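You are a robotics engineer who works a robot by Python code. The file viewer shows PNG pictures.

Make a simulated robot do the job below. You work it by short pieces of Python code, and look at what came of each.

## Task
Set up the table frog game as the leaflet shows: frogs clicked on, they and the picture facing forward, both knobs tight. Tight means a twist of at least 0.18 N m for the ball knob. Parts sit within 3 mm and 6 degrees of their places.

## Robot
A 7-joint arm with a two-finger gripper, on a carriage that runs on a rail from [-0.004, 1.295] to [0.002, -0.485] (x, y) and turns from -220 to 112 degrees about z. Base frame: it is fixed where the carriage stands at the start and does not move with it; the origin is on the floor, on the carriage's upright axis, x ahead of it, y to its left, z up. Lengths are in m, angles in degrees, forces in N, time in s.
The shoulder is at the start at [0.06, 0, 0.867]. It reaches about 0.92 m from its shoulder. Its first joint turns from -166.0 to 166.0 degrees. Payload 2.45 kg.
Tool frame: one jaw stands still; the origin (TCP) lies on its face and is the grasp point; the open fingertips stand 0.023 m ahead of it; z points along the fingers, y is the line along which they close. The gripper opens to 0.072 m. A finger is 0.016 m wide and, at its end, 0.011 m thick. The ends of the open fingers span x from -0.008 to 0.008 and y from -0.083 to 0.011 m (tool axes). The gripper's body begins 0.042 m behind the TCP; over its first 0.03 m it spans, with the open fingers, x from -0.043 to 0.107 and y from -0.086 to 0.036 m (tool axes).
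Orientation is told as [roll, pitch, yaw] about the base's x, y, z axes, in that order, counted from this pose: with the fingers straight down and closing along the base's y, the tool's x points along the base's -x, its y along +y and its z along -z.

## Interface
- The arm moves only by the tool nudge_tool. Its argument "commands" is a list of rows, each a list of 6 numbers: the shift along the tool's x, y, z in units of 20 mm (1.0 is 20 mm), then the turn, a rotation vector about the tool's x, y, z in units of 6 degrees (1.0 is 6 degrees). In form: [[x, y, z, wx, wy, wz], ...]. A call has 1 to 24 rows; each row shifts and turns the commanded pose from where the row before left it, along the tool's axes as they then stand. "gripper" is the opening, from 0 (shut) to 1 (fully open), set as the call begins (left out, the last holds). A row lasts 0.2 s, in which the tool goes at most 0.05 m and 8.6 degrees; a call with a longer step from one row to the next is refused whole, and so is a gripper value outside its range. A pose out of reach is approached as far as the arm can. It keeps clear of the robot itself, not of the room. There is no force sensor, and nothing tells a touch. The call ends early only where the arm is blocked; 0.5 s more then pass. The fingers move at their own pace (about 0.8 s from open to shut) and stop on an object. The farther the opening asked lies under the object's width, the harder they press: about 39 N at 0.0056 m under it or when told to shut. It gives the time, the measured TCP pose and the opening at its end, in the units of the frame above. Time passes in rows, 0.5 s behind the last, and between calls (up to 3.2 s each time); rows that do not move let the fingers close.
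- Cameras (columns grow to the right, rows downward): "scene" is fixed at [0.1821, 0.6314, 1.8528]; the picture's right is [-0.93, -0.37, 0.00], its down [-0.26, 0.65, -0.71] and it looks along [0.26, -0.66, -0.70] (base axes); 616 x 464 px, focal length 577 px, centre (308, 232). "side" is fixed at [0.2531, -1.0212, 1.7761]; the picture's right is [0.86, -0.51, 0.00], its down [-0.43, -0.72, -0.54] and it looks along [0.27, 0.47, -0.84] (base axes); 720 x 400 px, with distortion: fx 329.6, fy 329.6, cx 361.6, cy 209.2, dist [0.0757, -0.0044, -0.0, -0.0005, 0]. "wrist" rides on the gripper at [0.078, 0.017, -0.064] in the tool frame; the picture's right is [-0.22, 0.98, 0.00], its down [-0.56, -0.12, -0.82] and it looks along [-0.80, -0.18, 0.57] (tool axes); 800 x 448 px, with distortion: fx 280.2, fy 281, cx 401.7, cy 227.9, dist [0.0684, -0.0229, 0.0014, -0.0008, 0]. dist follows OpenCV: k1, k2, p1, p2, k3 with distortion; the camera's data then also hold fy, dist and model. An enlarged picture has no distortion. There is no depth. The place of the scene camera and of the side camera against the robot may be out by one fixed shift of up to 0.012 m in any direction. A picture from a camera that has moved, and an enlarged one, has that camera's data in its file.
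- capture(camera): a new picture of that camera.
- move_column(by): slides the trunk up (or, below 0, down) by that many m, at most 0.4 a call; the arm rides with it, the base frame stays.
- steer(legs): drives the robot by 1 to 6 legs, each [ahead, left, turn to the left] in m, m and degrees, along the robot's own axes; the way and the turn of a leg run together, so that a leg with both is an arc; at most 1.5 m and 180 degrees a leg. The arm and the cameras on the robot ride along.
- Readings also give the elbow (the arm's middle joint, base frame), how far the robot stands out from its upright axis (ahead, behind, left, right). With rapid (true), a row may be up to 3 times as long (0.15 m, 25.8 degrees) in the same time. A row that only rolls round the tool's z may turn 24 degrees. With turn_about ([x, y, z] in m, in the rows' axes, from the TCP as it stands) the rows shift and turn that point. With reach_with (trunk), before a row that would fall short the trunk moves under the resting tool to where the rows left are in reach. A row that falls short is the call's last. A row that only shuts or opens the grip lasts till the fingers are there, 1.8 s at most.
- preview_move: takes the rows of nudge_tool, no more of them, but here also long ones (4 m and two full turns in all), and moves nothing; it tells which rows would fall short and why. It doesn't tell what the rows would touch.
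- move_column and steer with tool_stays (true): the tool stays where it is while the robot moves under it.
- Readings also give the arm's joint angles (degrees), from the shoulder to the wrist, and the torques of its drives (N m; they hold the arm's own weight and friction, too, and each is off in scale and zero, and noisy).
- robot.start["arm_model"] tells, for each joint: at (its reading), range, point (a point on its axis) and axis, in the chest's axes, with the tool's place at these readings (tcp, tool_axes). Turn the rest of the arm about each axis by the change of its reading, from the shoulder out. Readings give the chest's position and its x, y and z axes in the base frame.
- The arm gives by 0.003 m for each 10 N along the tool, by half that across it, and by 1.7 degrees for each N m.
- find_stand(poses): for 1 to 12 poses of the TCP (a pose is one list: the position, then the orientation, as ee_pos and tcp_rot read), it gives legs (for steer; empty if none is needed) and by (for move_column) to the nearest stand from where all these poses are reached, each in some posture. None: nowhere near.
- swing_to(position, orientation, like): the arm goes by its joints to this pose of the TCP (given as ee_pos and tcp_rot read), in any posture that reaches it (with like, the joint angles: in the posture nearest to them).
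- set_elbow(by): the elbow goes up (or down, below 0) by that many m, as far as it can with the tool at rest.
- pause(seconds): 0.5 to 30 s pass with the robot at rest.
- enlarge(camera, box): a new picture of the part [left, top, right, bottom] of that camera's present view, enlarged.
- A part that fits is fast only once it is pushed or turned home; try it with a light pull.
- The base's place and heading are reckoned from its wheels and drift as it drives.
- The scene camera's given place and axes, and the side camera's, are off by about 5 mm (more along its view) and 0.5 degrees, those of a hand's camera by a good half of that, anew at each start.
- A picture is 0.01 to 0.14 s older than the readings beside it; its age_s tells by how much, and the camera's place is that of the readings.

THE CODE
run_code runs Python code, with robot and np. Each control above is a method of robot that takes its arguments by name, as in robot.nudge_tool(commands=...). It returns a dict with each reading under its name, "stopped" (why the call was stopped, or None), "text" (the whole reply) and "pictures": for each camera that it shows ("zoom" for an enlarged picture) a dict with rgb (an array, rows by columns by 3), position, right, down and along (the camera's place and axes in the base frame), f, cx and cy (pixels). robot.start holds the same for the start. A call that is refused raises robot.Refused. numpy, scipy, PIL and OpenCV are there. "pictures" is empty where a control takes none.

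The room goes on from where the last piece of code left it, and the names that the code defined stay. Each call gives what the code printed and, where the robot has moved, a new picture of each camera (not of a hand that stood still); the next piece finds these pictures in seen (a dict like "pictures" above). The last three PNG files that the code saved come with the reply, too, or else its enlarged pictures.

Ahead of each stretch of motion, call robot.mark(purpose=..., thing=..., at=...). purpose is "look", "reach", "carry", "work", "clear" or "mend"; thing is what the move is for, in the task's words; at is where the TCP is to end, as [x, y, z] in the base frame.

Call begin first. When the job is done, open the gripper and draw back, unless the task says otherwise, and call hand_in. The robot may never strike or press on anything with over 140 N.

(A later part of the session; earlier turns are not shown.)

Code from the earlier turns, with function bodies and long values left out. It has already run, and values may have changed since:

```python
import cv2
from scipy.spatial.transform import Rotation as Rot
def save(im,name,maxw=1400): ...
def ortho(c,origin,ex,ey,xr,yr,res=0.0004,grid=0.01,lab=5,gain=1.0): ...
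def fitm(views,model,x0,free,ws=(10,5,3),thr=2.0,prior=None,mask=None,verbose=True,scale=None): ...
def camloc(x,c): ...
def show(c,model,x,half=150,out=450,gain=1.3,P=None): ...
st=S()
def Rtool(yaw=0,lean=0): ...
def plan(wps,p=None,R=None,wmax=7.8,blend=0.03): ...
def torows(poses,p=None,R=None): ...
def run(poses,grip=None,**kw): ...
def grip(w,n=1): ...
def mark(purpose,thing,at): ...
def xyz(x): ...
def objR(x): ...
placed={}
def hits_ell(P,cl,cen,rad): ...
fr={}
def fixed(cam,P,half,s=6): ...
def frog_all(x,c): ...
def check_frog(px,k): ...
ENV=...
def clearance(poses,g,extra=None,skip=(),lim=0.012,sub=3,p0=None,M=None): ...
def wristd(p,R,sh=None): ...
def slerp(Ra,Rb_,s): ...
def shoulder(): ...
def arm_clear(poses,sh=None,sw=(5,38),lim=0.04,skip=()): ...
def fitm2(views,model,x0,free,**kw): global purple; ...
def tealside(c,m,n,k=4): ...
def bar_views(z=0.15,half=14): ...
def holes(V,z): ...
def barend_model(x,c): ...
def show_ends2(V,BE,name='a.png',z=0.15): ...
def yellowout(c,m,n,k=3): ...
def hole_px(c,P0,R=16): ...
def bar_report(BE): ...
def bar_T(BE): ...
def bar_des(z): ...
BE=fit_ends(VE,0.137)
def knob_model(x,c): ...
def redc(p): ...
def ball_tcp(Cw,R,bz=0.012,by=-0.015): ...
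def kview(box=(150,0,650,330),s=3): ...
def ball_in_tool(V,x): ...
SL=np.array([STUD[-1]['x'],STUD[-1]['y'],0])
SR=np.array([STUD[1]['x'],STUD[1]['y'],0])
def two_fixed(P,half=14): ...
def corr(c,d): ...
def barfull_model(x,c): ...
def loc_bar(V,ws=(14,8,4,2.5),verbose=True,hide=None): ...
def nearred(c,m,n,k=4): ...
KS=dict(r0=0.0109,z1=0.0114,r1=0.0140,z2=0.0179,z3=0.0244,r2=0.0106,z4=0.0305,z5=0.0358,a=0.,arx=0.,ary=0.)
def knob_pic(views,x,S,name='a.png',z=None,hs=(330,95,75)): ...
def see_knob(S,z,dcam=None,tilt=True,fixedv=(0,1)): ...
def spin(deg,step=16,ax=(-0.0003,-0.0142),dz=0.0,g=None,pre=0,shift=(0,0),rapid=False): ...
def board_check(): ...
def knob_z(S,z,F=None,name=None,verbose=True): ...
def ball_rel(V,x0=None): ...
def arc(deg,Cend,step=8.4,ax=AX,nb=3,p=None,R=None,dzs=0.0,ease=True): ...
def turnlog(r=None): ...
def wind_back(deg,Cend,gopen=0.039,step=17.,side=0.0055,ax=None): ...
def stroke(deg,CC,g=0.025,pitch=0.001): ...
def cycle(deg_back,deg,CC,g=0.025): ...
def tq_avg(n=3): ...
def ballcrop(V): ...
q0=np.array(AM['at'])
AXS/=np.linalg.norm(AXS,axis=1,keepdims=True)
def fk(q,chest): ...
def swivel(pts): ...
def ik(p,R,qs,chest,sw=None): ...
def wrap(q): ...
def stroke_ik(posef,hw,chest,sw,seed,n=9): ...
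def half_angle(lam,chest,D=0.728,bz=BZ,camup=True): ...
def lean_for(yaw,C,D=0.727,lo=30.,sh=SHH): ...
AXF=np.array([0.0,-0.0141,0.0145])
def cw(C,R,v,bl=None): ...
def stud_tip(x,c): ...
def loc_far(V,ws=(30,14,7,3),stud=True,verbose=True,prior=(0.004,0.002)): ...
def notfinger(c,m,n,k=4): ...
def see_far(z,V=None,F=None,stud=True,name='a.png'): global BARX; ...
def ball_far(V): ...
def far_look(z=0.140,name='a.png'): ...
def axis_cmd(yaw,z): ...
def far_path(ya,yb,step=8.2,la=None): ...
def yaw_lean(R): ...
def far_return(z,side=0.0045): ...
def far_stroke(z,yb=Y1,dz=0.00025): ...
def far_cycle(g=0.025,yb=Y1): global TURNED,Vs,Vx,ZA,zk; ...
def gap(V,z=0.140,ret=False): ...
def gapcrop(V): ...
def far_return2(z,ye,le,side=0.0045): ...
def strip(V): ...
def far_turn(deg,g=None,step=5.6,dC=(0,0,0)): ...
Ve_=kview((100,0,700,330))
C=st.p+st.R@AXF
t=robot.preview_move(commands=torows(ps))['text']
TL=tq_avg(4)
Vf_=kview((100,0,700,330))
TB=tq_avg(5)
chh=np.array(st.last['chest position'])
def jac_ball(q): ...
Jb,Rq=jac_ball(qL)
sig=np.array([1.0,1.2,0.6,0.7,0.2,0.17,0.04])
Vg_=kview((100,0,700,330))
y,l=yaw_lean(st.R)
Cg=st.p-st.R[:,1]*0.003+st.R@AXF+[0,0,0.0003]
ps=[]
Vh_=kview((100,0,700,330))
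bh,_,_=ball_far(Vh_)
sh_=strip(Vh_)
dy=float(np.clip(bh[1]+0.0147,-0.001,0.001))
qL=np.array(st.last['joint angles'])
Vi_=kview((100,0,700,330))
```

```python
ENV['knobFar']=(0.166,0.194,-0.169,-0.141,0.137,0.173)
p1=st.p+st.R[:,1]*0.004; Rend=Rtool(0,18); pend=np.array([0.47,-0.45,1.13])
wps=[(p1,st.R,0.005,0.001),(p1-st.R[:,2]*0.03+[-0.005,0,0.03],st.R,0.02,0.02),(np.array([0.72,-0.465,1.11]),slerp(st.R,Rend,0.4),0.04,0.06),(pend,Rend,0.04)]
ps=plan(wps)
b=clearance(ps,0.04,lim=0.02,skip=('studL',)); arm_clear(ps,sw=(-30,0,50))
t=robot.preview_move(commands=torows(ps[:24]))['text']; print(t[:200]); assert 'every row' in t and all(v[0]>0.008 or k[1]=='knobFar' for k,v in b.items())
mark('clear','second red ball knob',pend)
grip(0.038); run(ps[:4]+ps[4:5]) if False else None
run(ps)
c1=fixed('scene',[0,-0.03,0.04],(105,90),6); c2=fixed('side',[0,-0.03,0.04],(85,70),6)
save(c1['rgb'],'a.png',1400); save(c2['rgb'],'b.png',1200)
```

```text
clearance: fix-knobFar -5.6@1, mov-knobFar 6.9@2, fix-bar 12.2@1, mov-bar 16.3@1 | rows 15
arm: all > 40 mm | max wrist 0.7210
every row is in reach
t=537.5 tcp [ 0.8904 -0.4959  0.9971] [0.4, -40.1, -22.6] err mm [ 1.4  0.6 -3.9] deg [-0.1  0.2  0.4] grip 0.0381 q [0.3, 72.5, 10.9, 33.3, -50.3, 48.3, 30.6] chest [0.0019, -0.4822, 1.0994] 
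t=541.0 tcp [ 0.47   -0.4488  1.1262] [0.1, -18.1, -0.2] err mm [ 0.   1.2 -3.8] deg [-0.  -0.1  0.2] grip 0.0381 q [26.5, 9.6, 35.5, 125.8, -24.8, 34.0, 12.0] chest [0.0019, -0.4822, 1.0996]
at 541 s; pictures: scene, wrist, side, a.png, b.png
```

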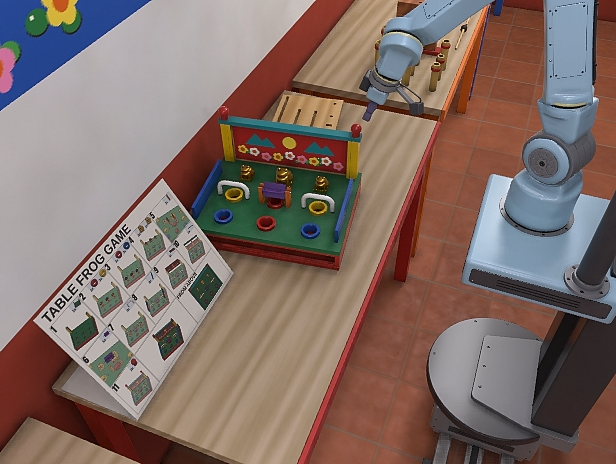

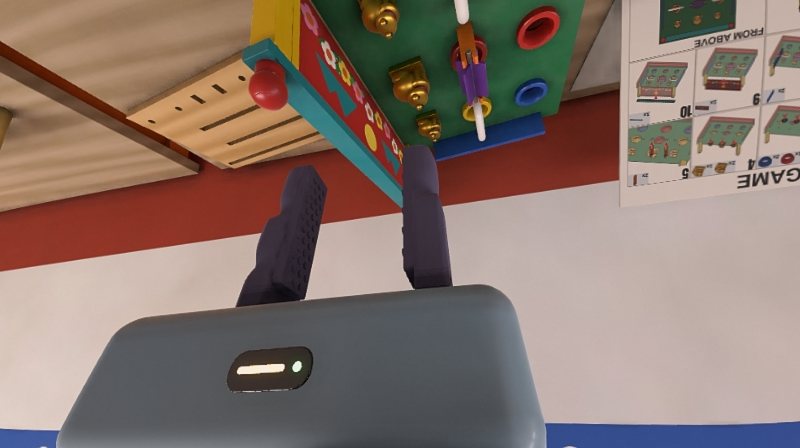

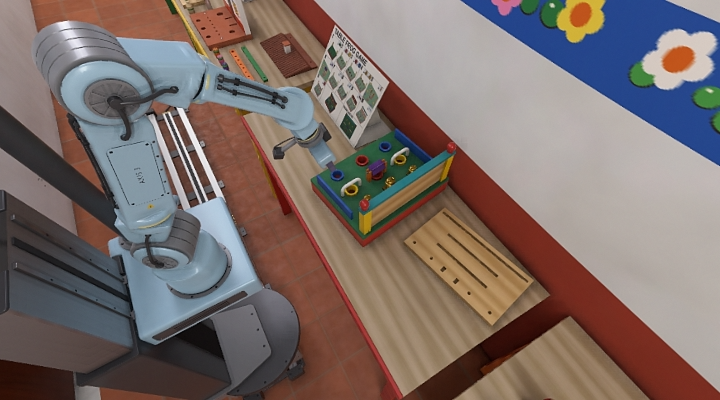

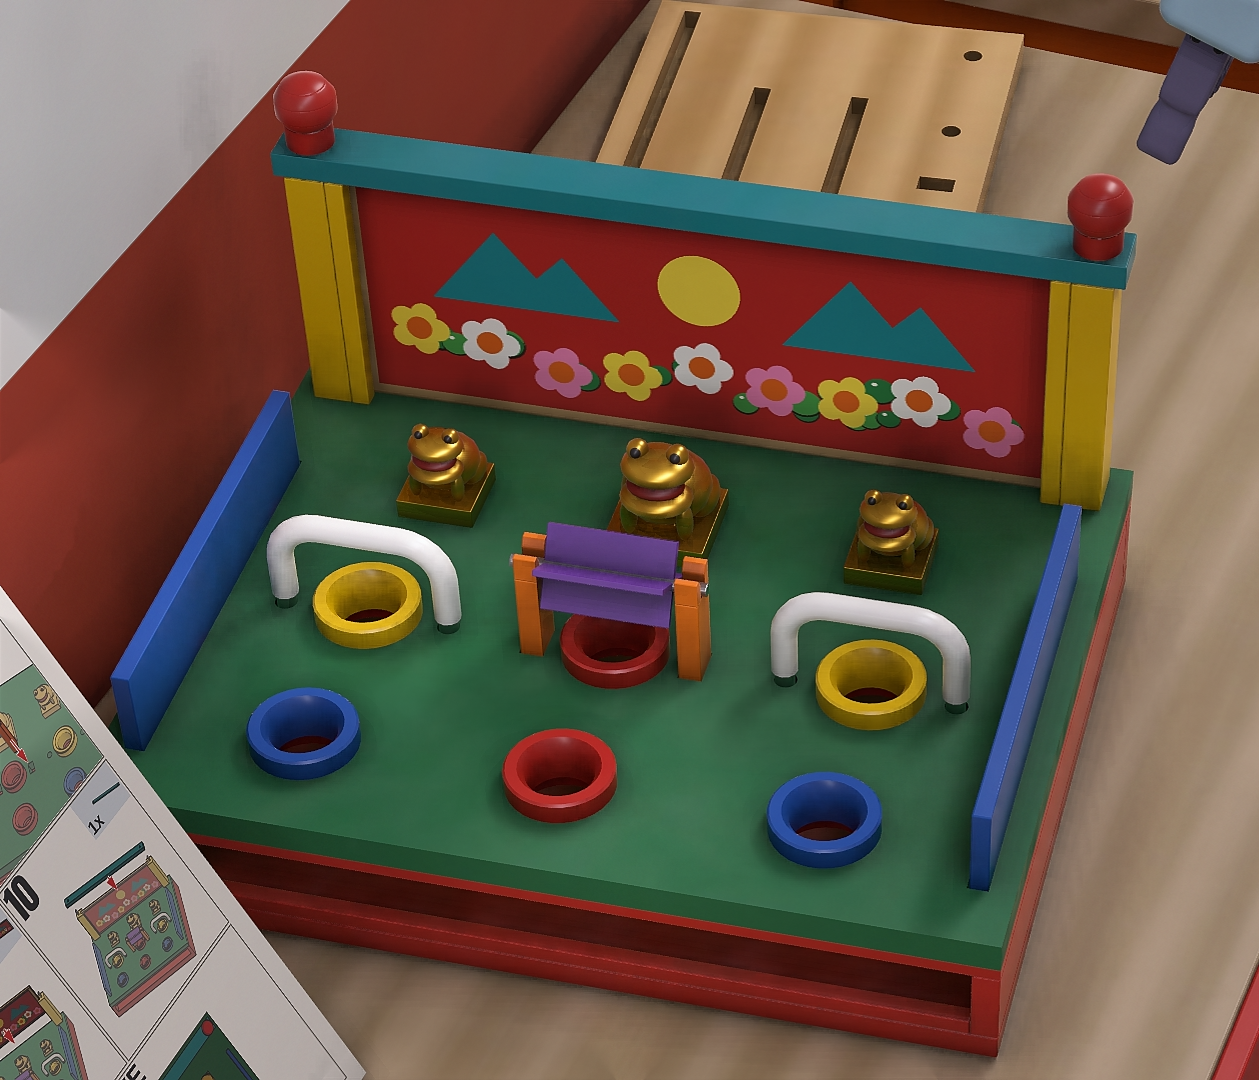

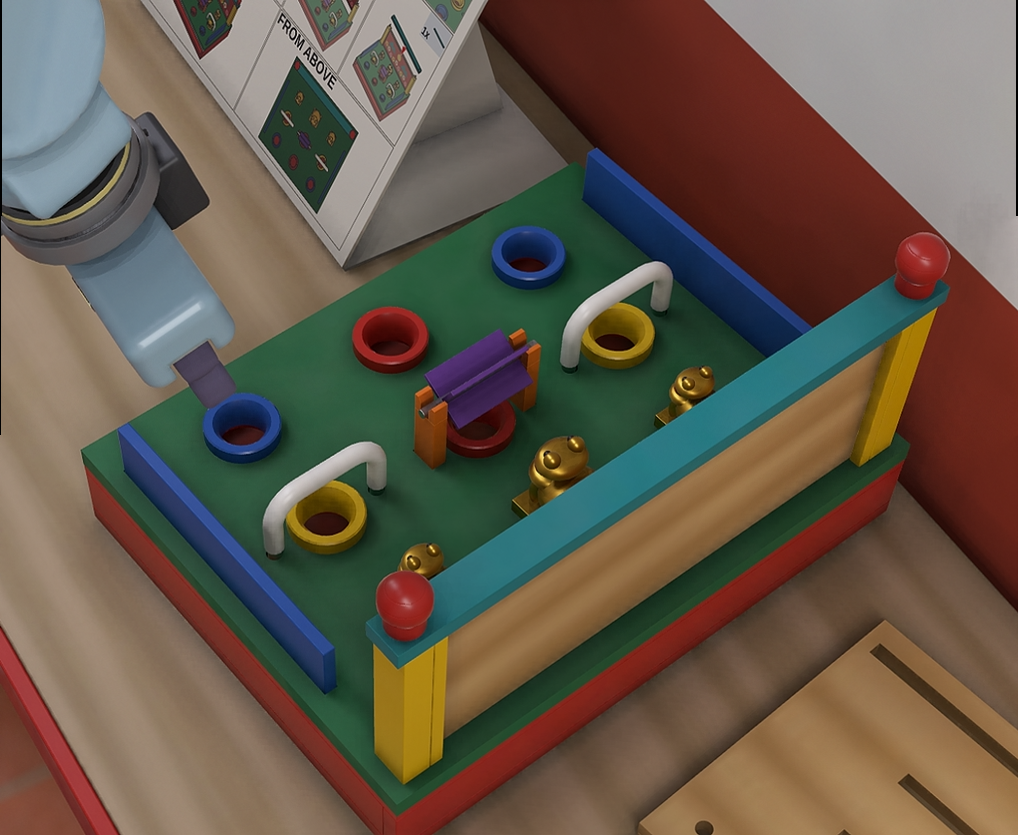

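```python
print('knobs'); knob_z(SL,0.137); Ff=two_fixed(SR+[0,0,0.152],16); fitm2(Ff,knob_model,dict(KS,x=SR[0],y=SR[1],z=0.137),['z'],ws=(3,2))
print('bar'); VE=bar_views(z=0.14)
for s in (-1,1): fitm2([VE[('scene',s)],VE[('side',s)]],barend_model,dict(BE[s]),['x','y','z'],ws=(4,2.5),mask=tealside)
print(placed.keys() if hasattr(placed,'keys') else placed)
ims=[]
for cam in ('scene','side'):
    a=robot.start['pictures'][cam]['rgb'].astype(int); b=robot.capture(camera=cam)['pictures'][cam]['rgb'].astype(int)
    d=np.clip(np.abs(cv2.GaussianBlur(a.astype(np.float32),(0,0),1)-cv2.GaussianBlur(b.astype(np.float32),(0,0),1)).max(2)*4,0,255).astype(np.uint8); ims.append(cv2.resize(np.repeat(d[...,None],3,2),(int(d.shape[1]*520/d.shape[0]),520)))
save(np.hstack(ims),'a.png',1700)
lf=robot.enlarge(camera='scene',box=[170,255,235,325])['pictures']['zoom']['rgb']
top=ortho(c1,[0,0,0.008],np.array([-1.,0,0]),np.array([0,-1.,0]),(-0.22,0.22),(-0.17,0.2),res=0.0006,grid=1.0)
top=top if isinstance(top,np.ndarray) else np.array(top)
save(np.hstack([cv2.resize(lf,(743,800)),cv2.resize(top,(int(top.shape[1]*800/top.shape[0]),800))]),'b.png',1700)
```

```text
knobs
z=136.86(0.11) | n [87, 83] med 0.51 in 0.90
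x=-179.95(0.04) y=-154.57(0.06) z=136.47(0.07) | n [87, 83] med 0.40 in 0.86
z=137.13(0.07) | n [84, 83] med 0.47 in 0.93
bar
x=-179.78(0.04) y=-155.36(0.03) z=137.15(0.03) | n [87, 86] med 0.26 in 0.94
x=179.56(0.07) y=-155.60(0.04) z=136.93(0.05) | n [68, 67] med 0.33 in 0.97
dict_keys(['ringR1', 'ringY2', 'ringY1', 'ringR2', 'ringB1', 'ringB2', 'frog1', 'frog2', 'frog3'])
at 541 s; pictures: a.png, b.png
```

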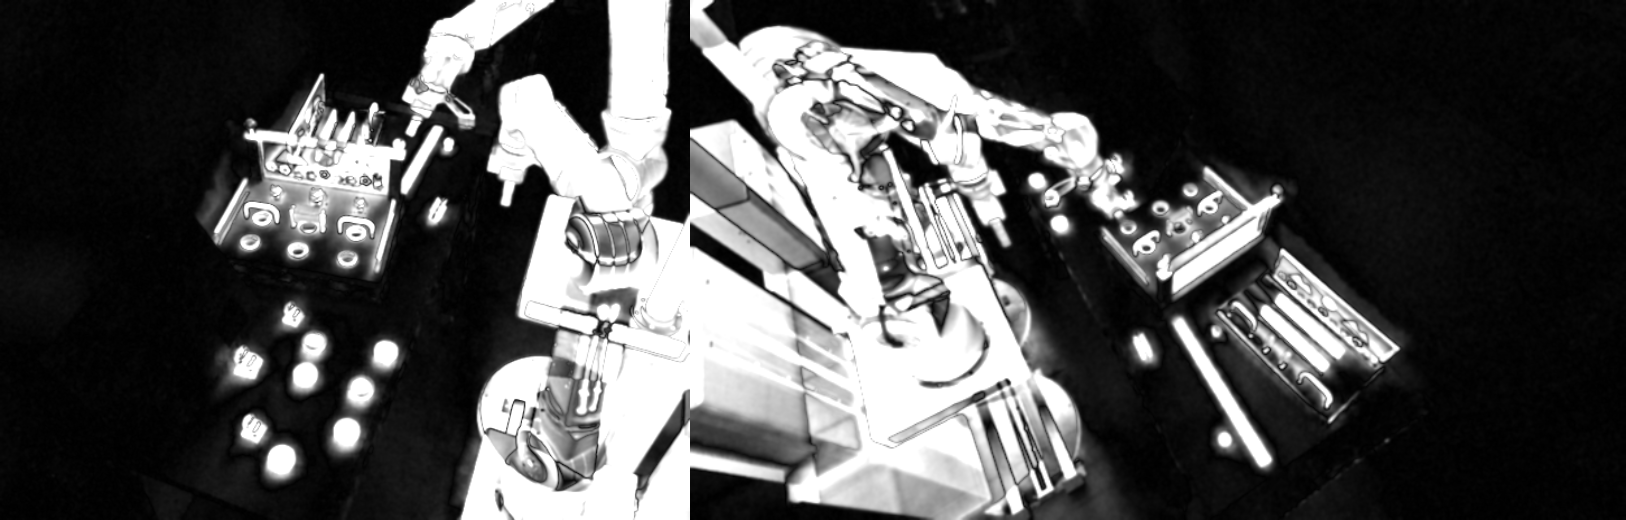

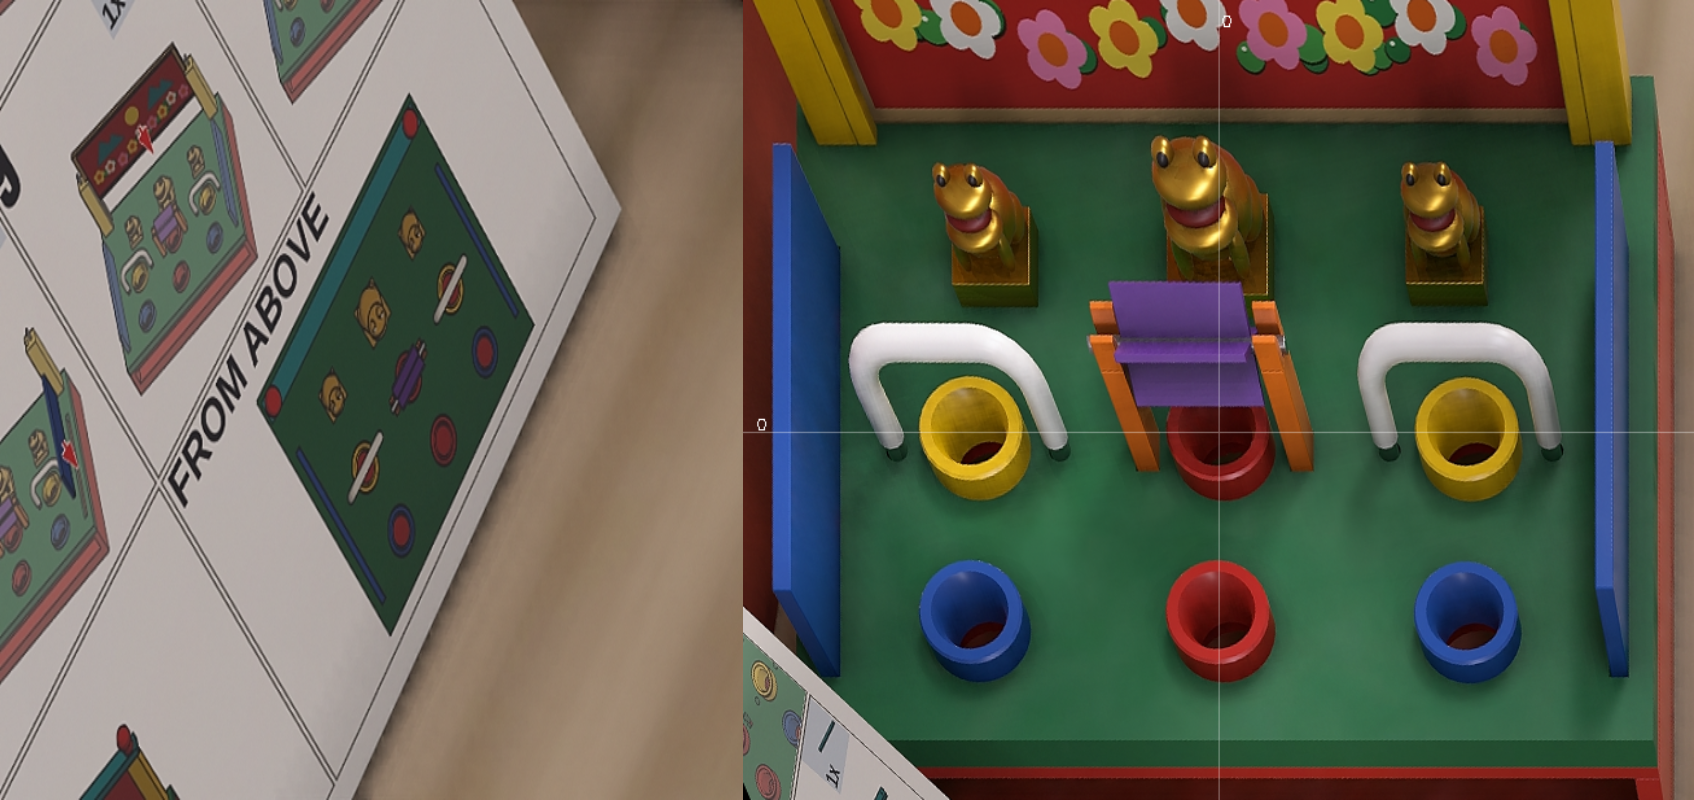

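```python
print({k:v for k,v in placed.items() if 'frog' in k}); print(fr.keys())
for k in ('frog1','frog2','frog3'):
    v=placed[k]; px=v[0] if not isinstance(v,dict) else v['x']
    try: check_frog(float(px),k)
    except Exception as e: print(k,'ERR',e)
print(st.last['grip_width'])
```

```text
{'frog1': {'x': 0.10474146311443794, 'y': -0.08458348877500513, 'z': 3.0641826004438994e-05, 'a': 90.31061981110226, 'l': 0.03575, 'w': 0.03575, 'h': 0.0102}, 'frog2': {'x': 1.3903789142159219e-05, 'y': -0.08473734236287418, 'z': -0.00047490721945982184, 'a': 90.60310785613599, 'l': 0.04655, 'w': 0.04655, 'h': 0.0102}, 'frog3': {'x': -0.10499482238894906, 'y': -0.08428457030740796, 'z': -0.000354128744187655, 'a': 89.73899304354111, 'l': 0.03575, 'w': 0.03575, 'h': 0.0102}}
dict_keys(['frog1', 'frog2', 'frog3'])
x=104.51(0.07) y=-84.05(0.10) z=0.57(0.11) a=90.74(0.29) | n [79, 33] med 0.43 in 0.84
x=0.69(0.10) y=-83.53(0.12) z=-2.11(0.17) a=90.96(0.34) | n [42, 38] med 0.44 in 0.82
x=-104.57(0.04) y=-87.56(0.04) z=-1.88(0.05) a=89.60(0.19) | n [34, 32] med 0.16 in 0.76
0.0381
at 541 s; pictures: a2.png
```

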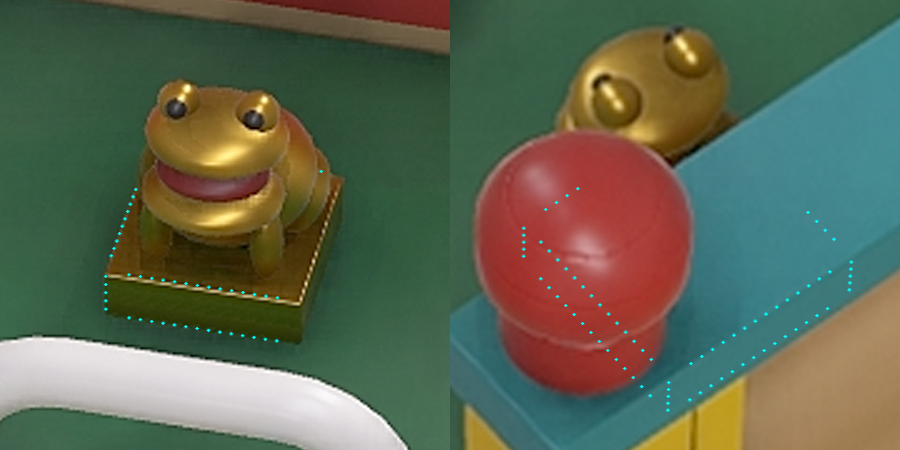

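```python
def mfr(x,c):
    o=frog_all(x,c); cl=camloc(x,c); Pl=(o[0]-xyz(x))@objR(x); s=x['w']/0.0468
    V=o[2]&~hits_ell(Pl,cl,np.array([-0.001,0,x['h']+0.016*s]),np.array([0.0215,0.0215,0.017])*s)&~hits_ell(Pl,cl,np.array([0.010*s,0,x['h']+0.033*s]),np.array([0.017,0.02,0.016])*s)
    return o[0],o[1],V
ims=[]
for k in ('frog1','frog2','frog3'):
    x0=dict(fr[k]); x0.update(placed[k]); P=xyz(x0)+[0,0,0.01]; c=fixed('scene',P,(30,25))
    x=fitm([c],mfr,x0,['x','z'],ws=(3,2),thr=1.5); ims.append(show(c,mfr,x0,90,500,1.5,P=P))
save(np.hstack(ims),'a.png',1500)
```

```text
x=104.65(0.08) z=0.17(0.11) | n [79] med 0.44 in 0.78
x=0.15(0.08) z=-0.70(0.19) | n [48] med 0.39 in 0.85
x=-105.07(0.05) z=-0.41(0.05) | n [32] med 0.10 in 0.94
at 541 s; pictures: a.png
```

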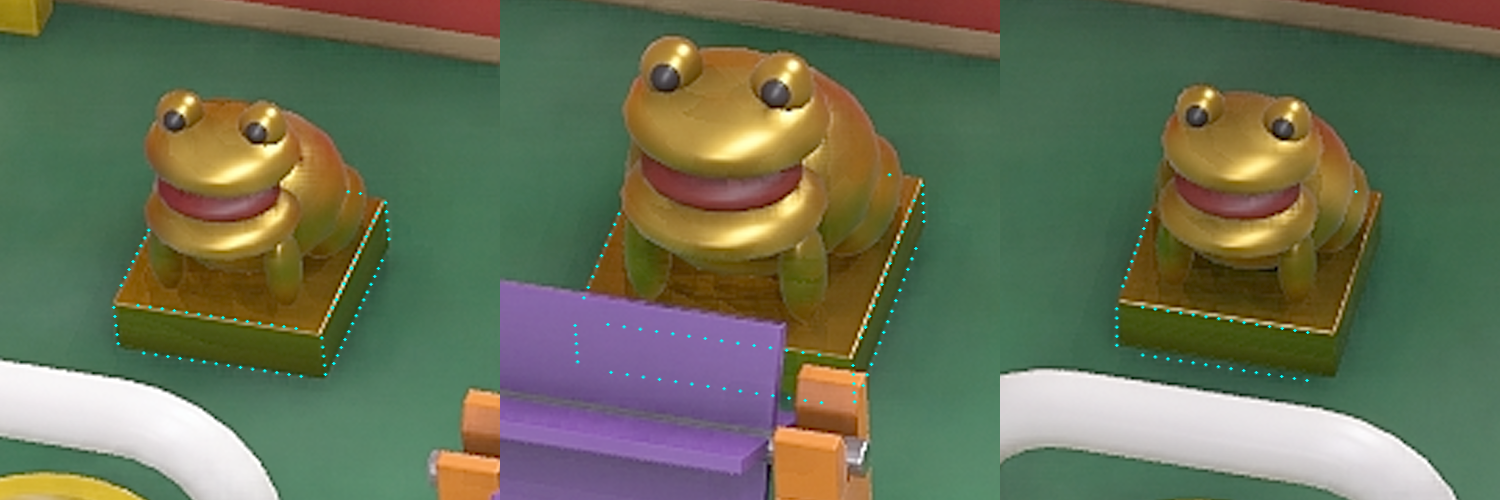

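Request:
hand_in()

```text
Handed in.
```

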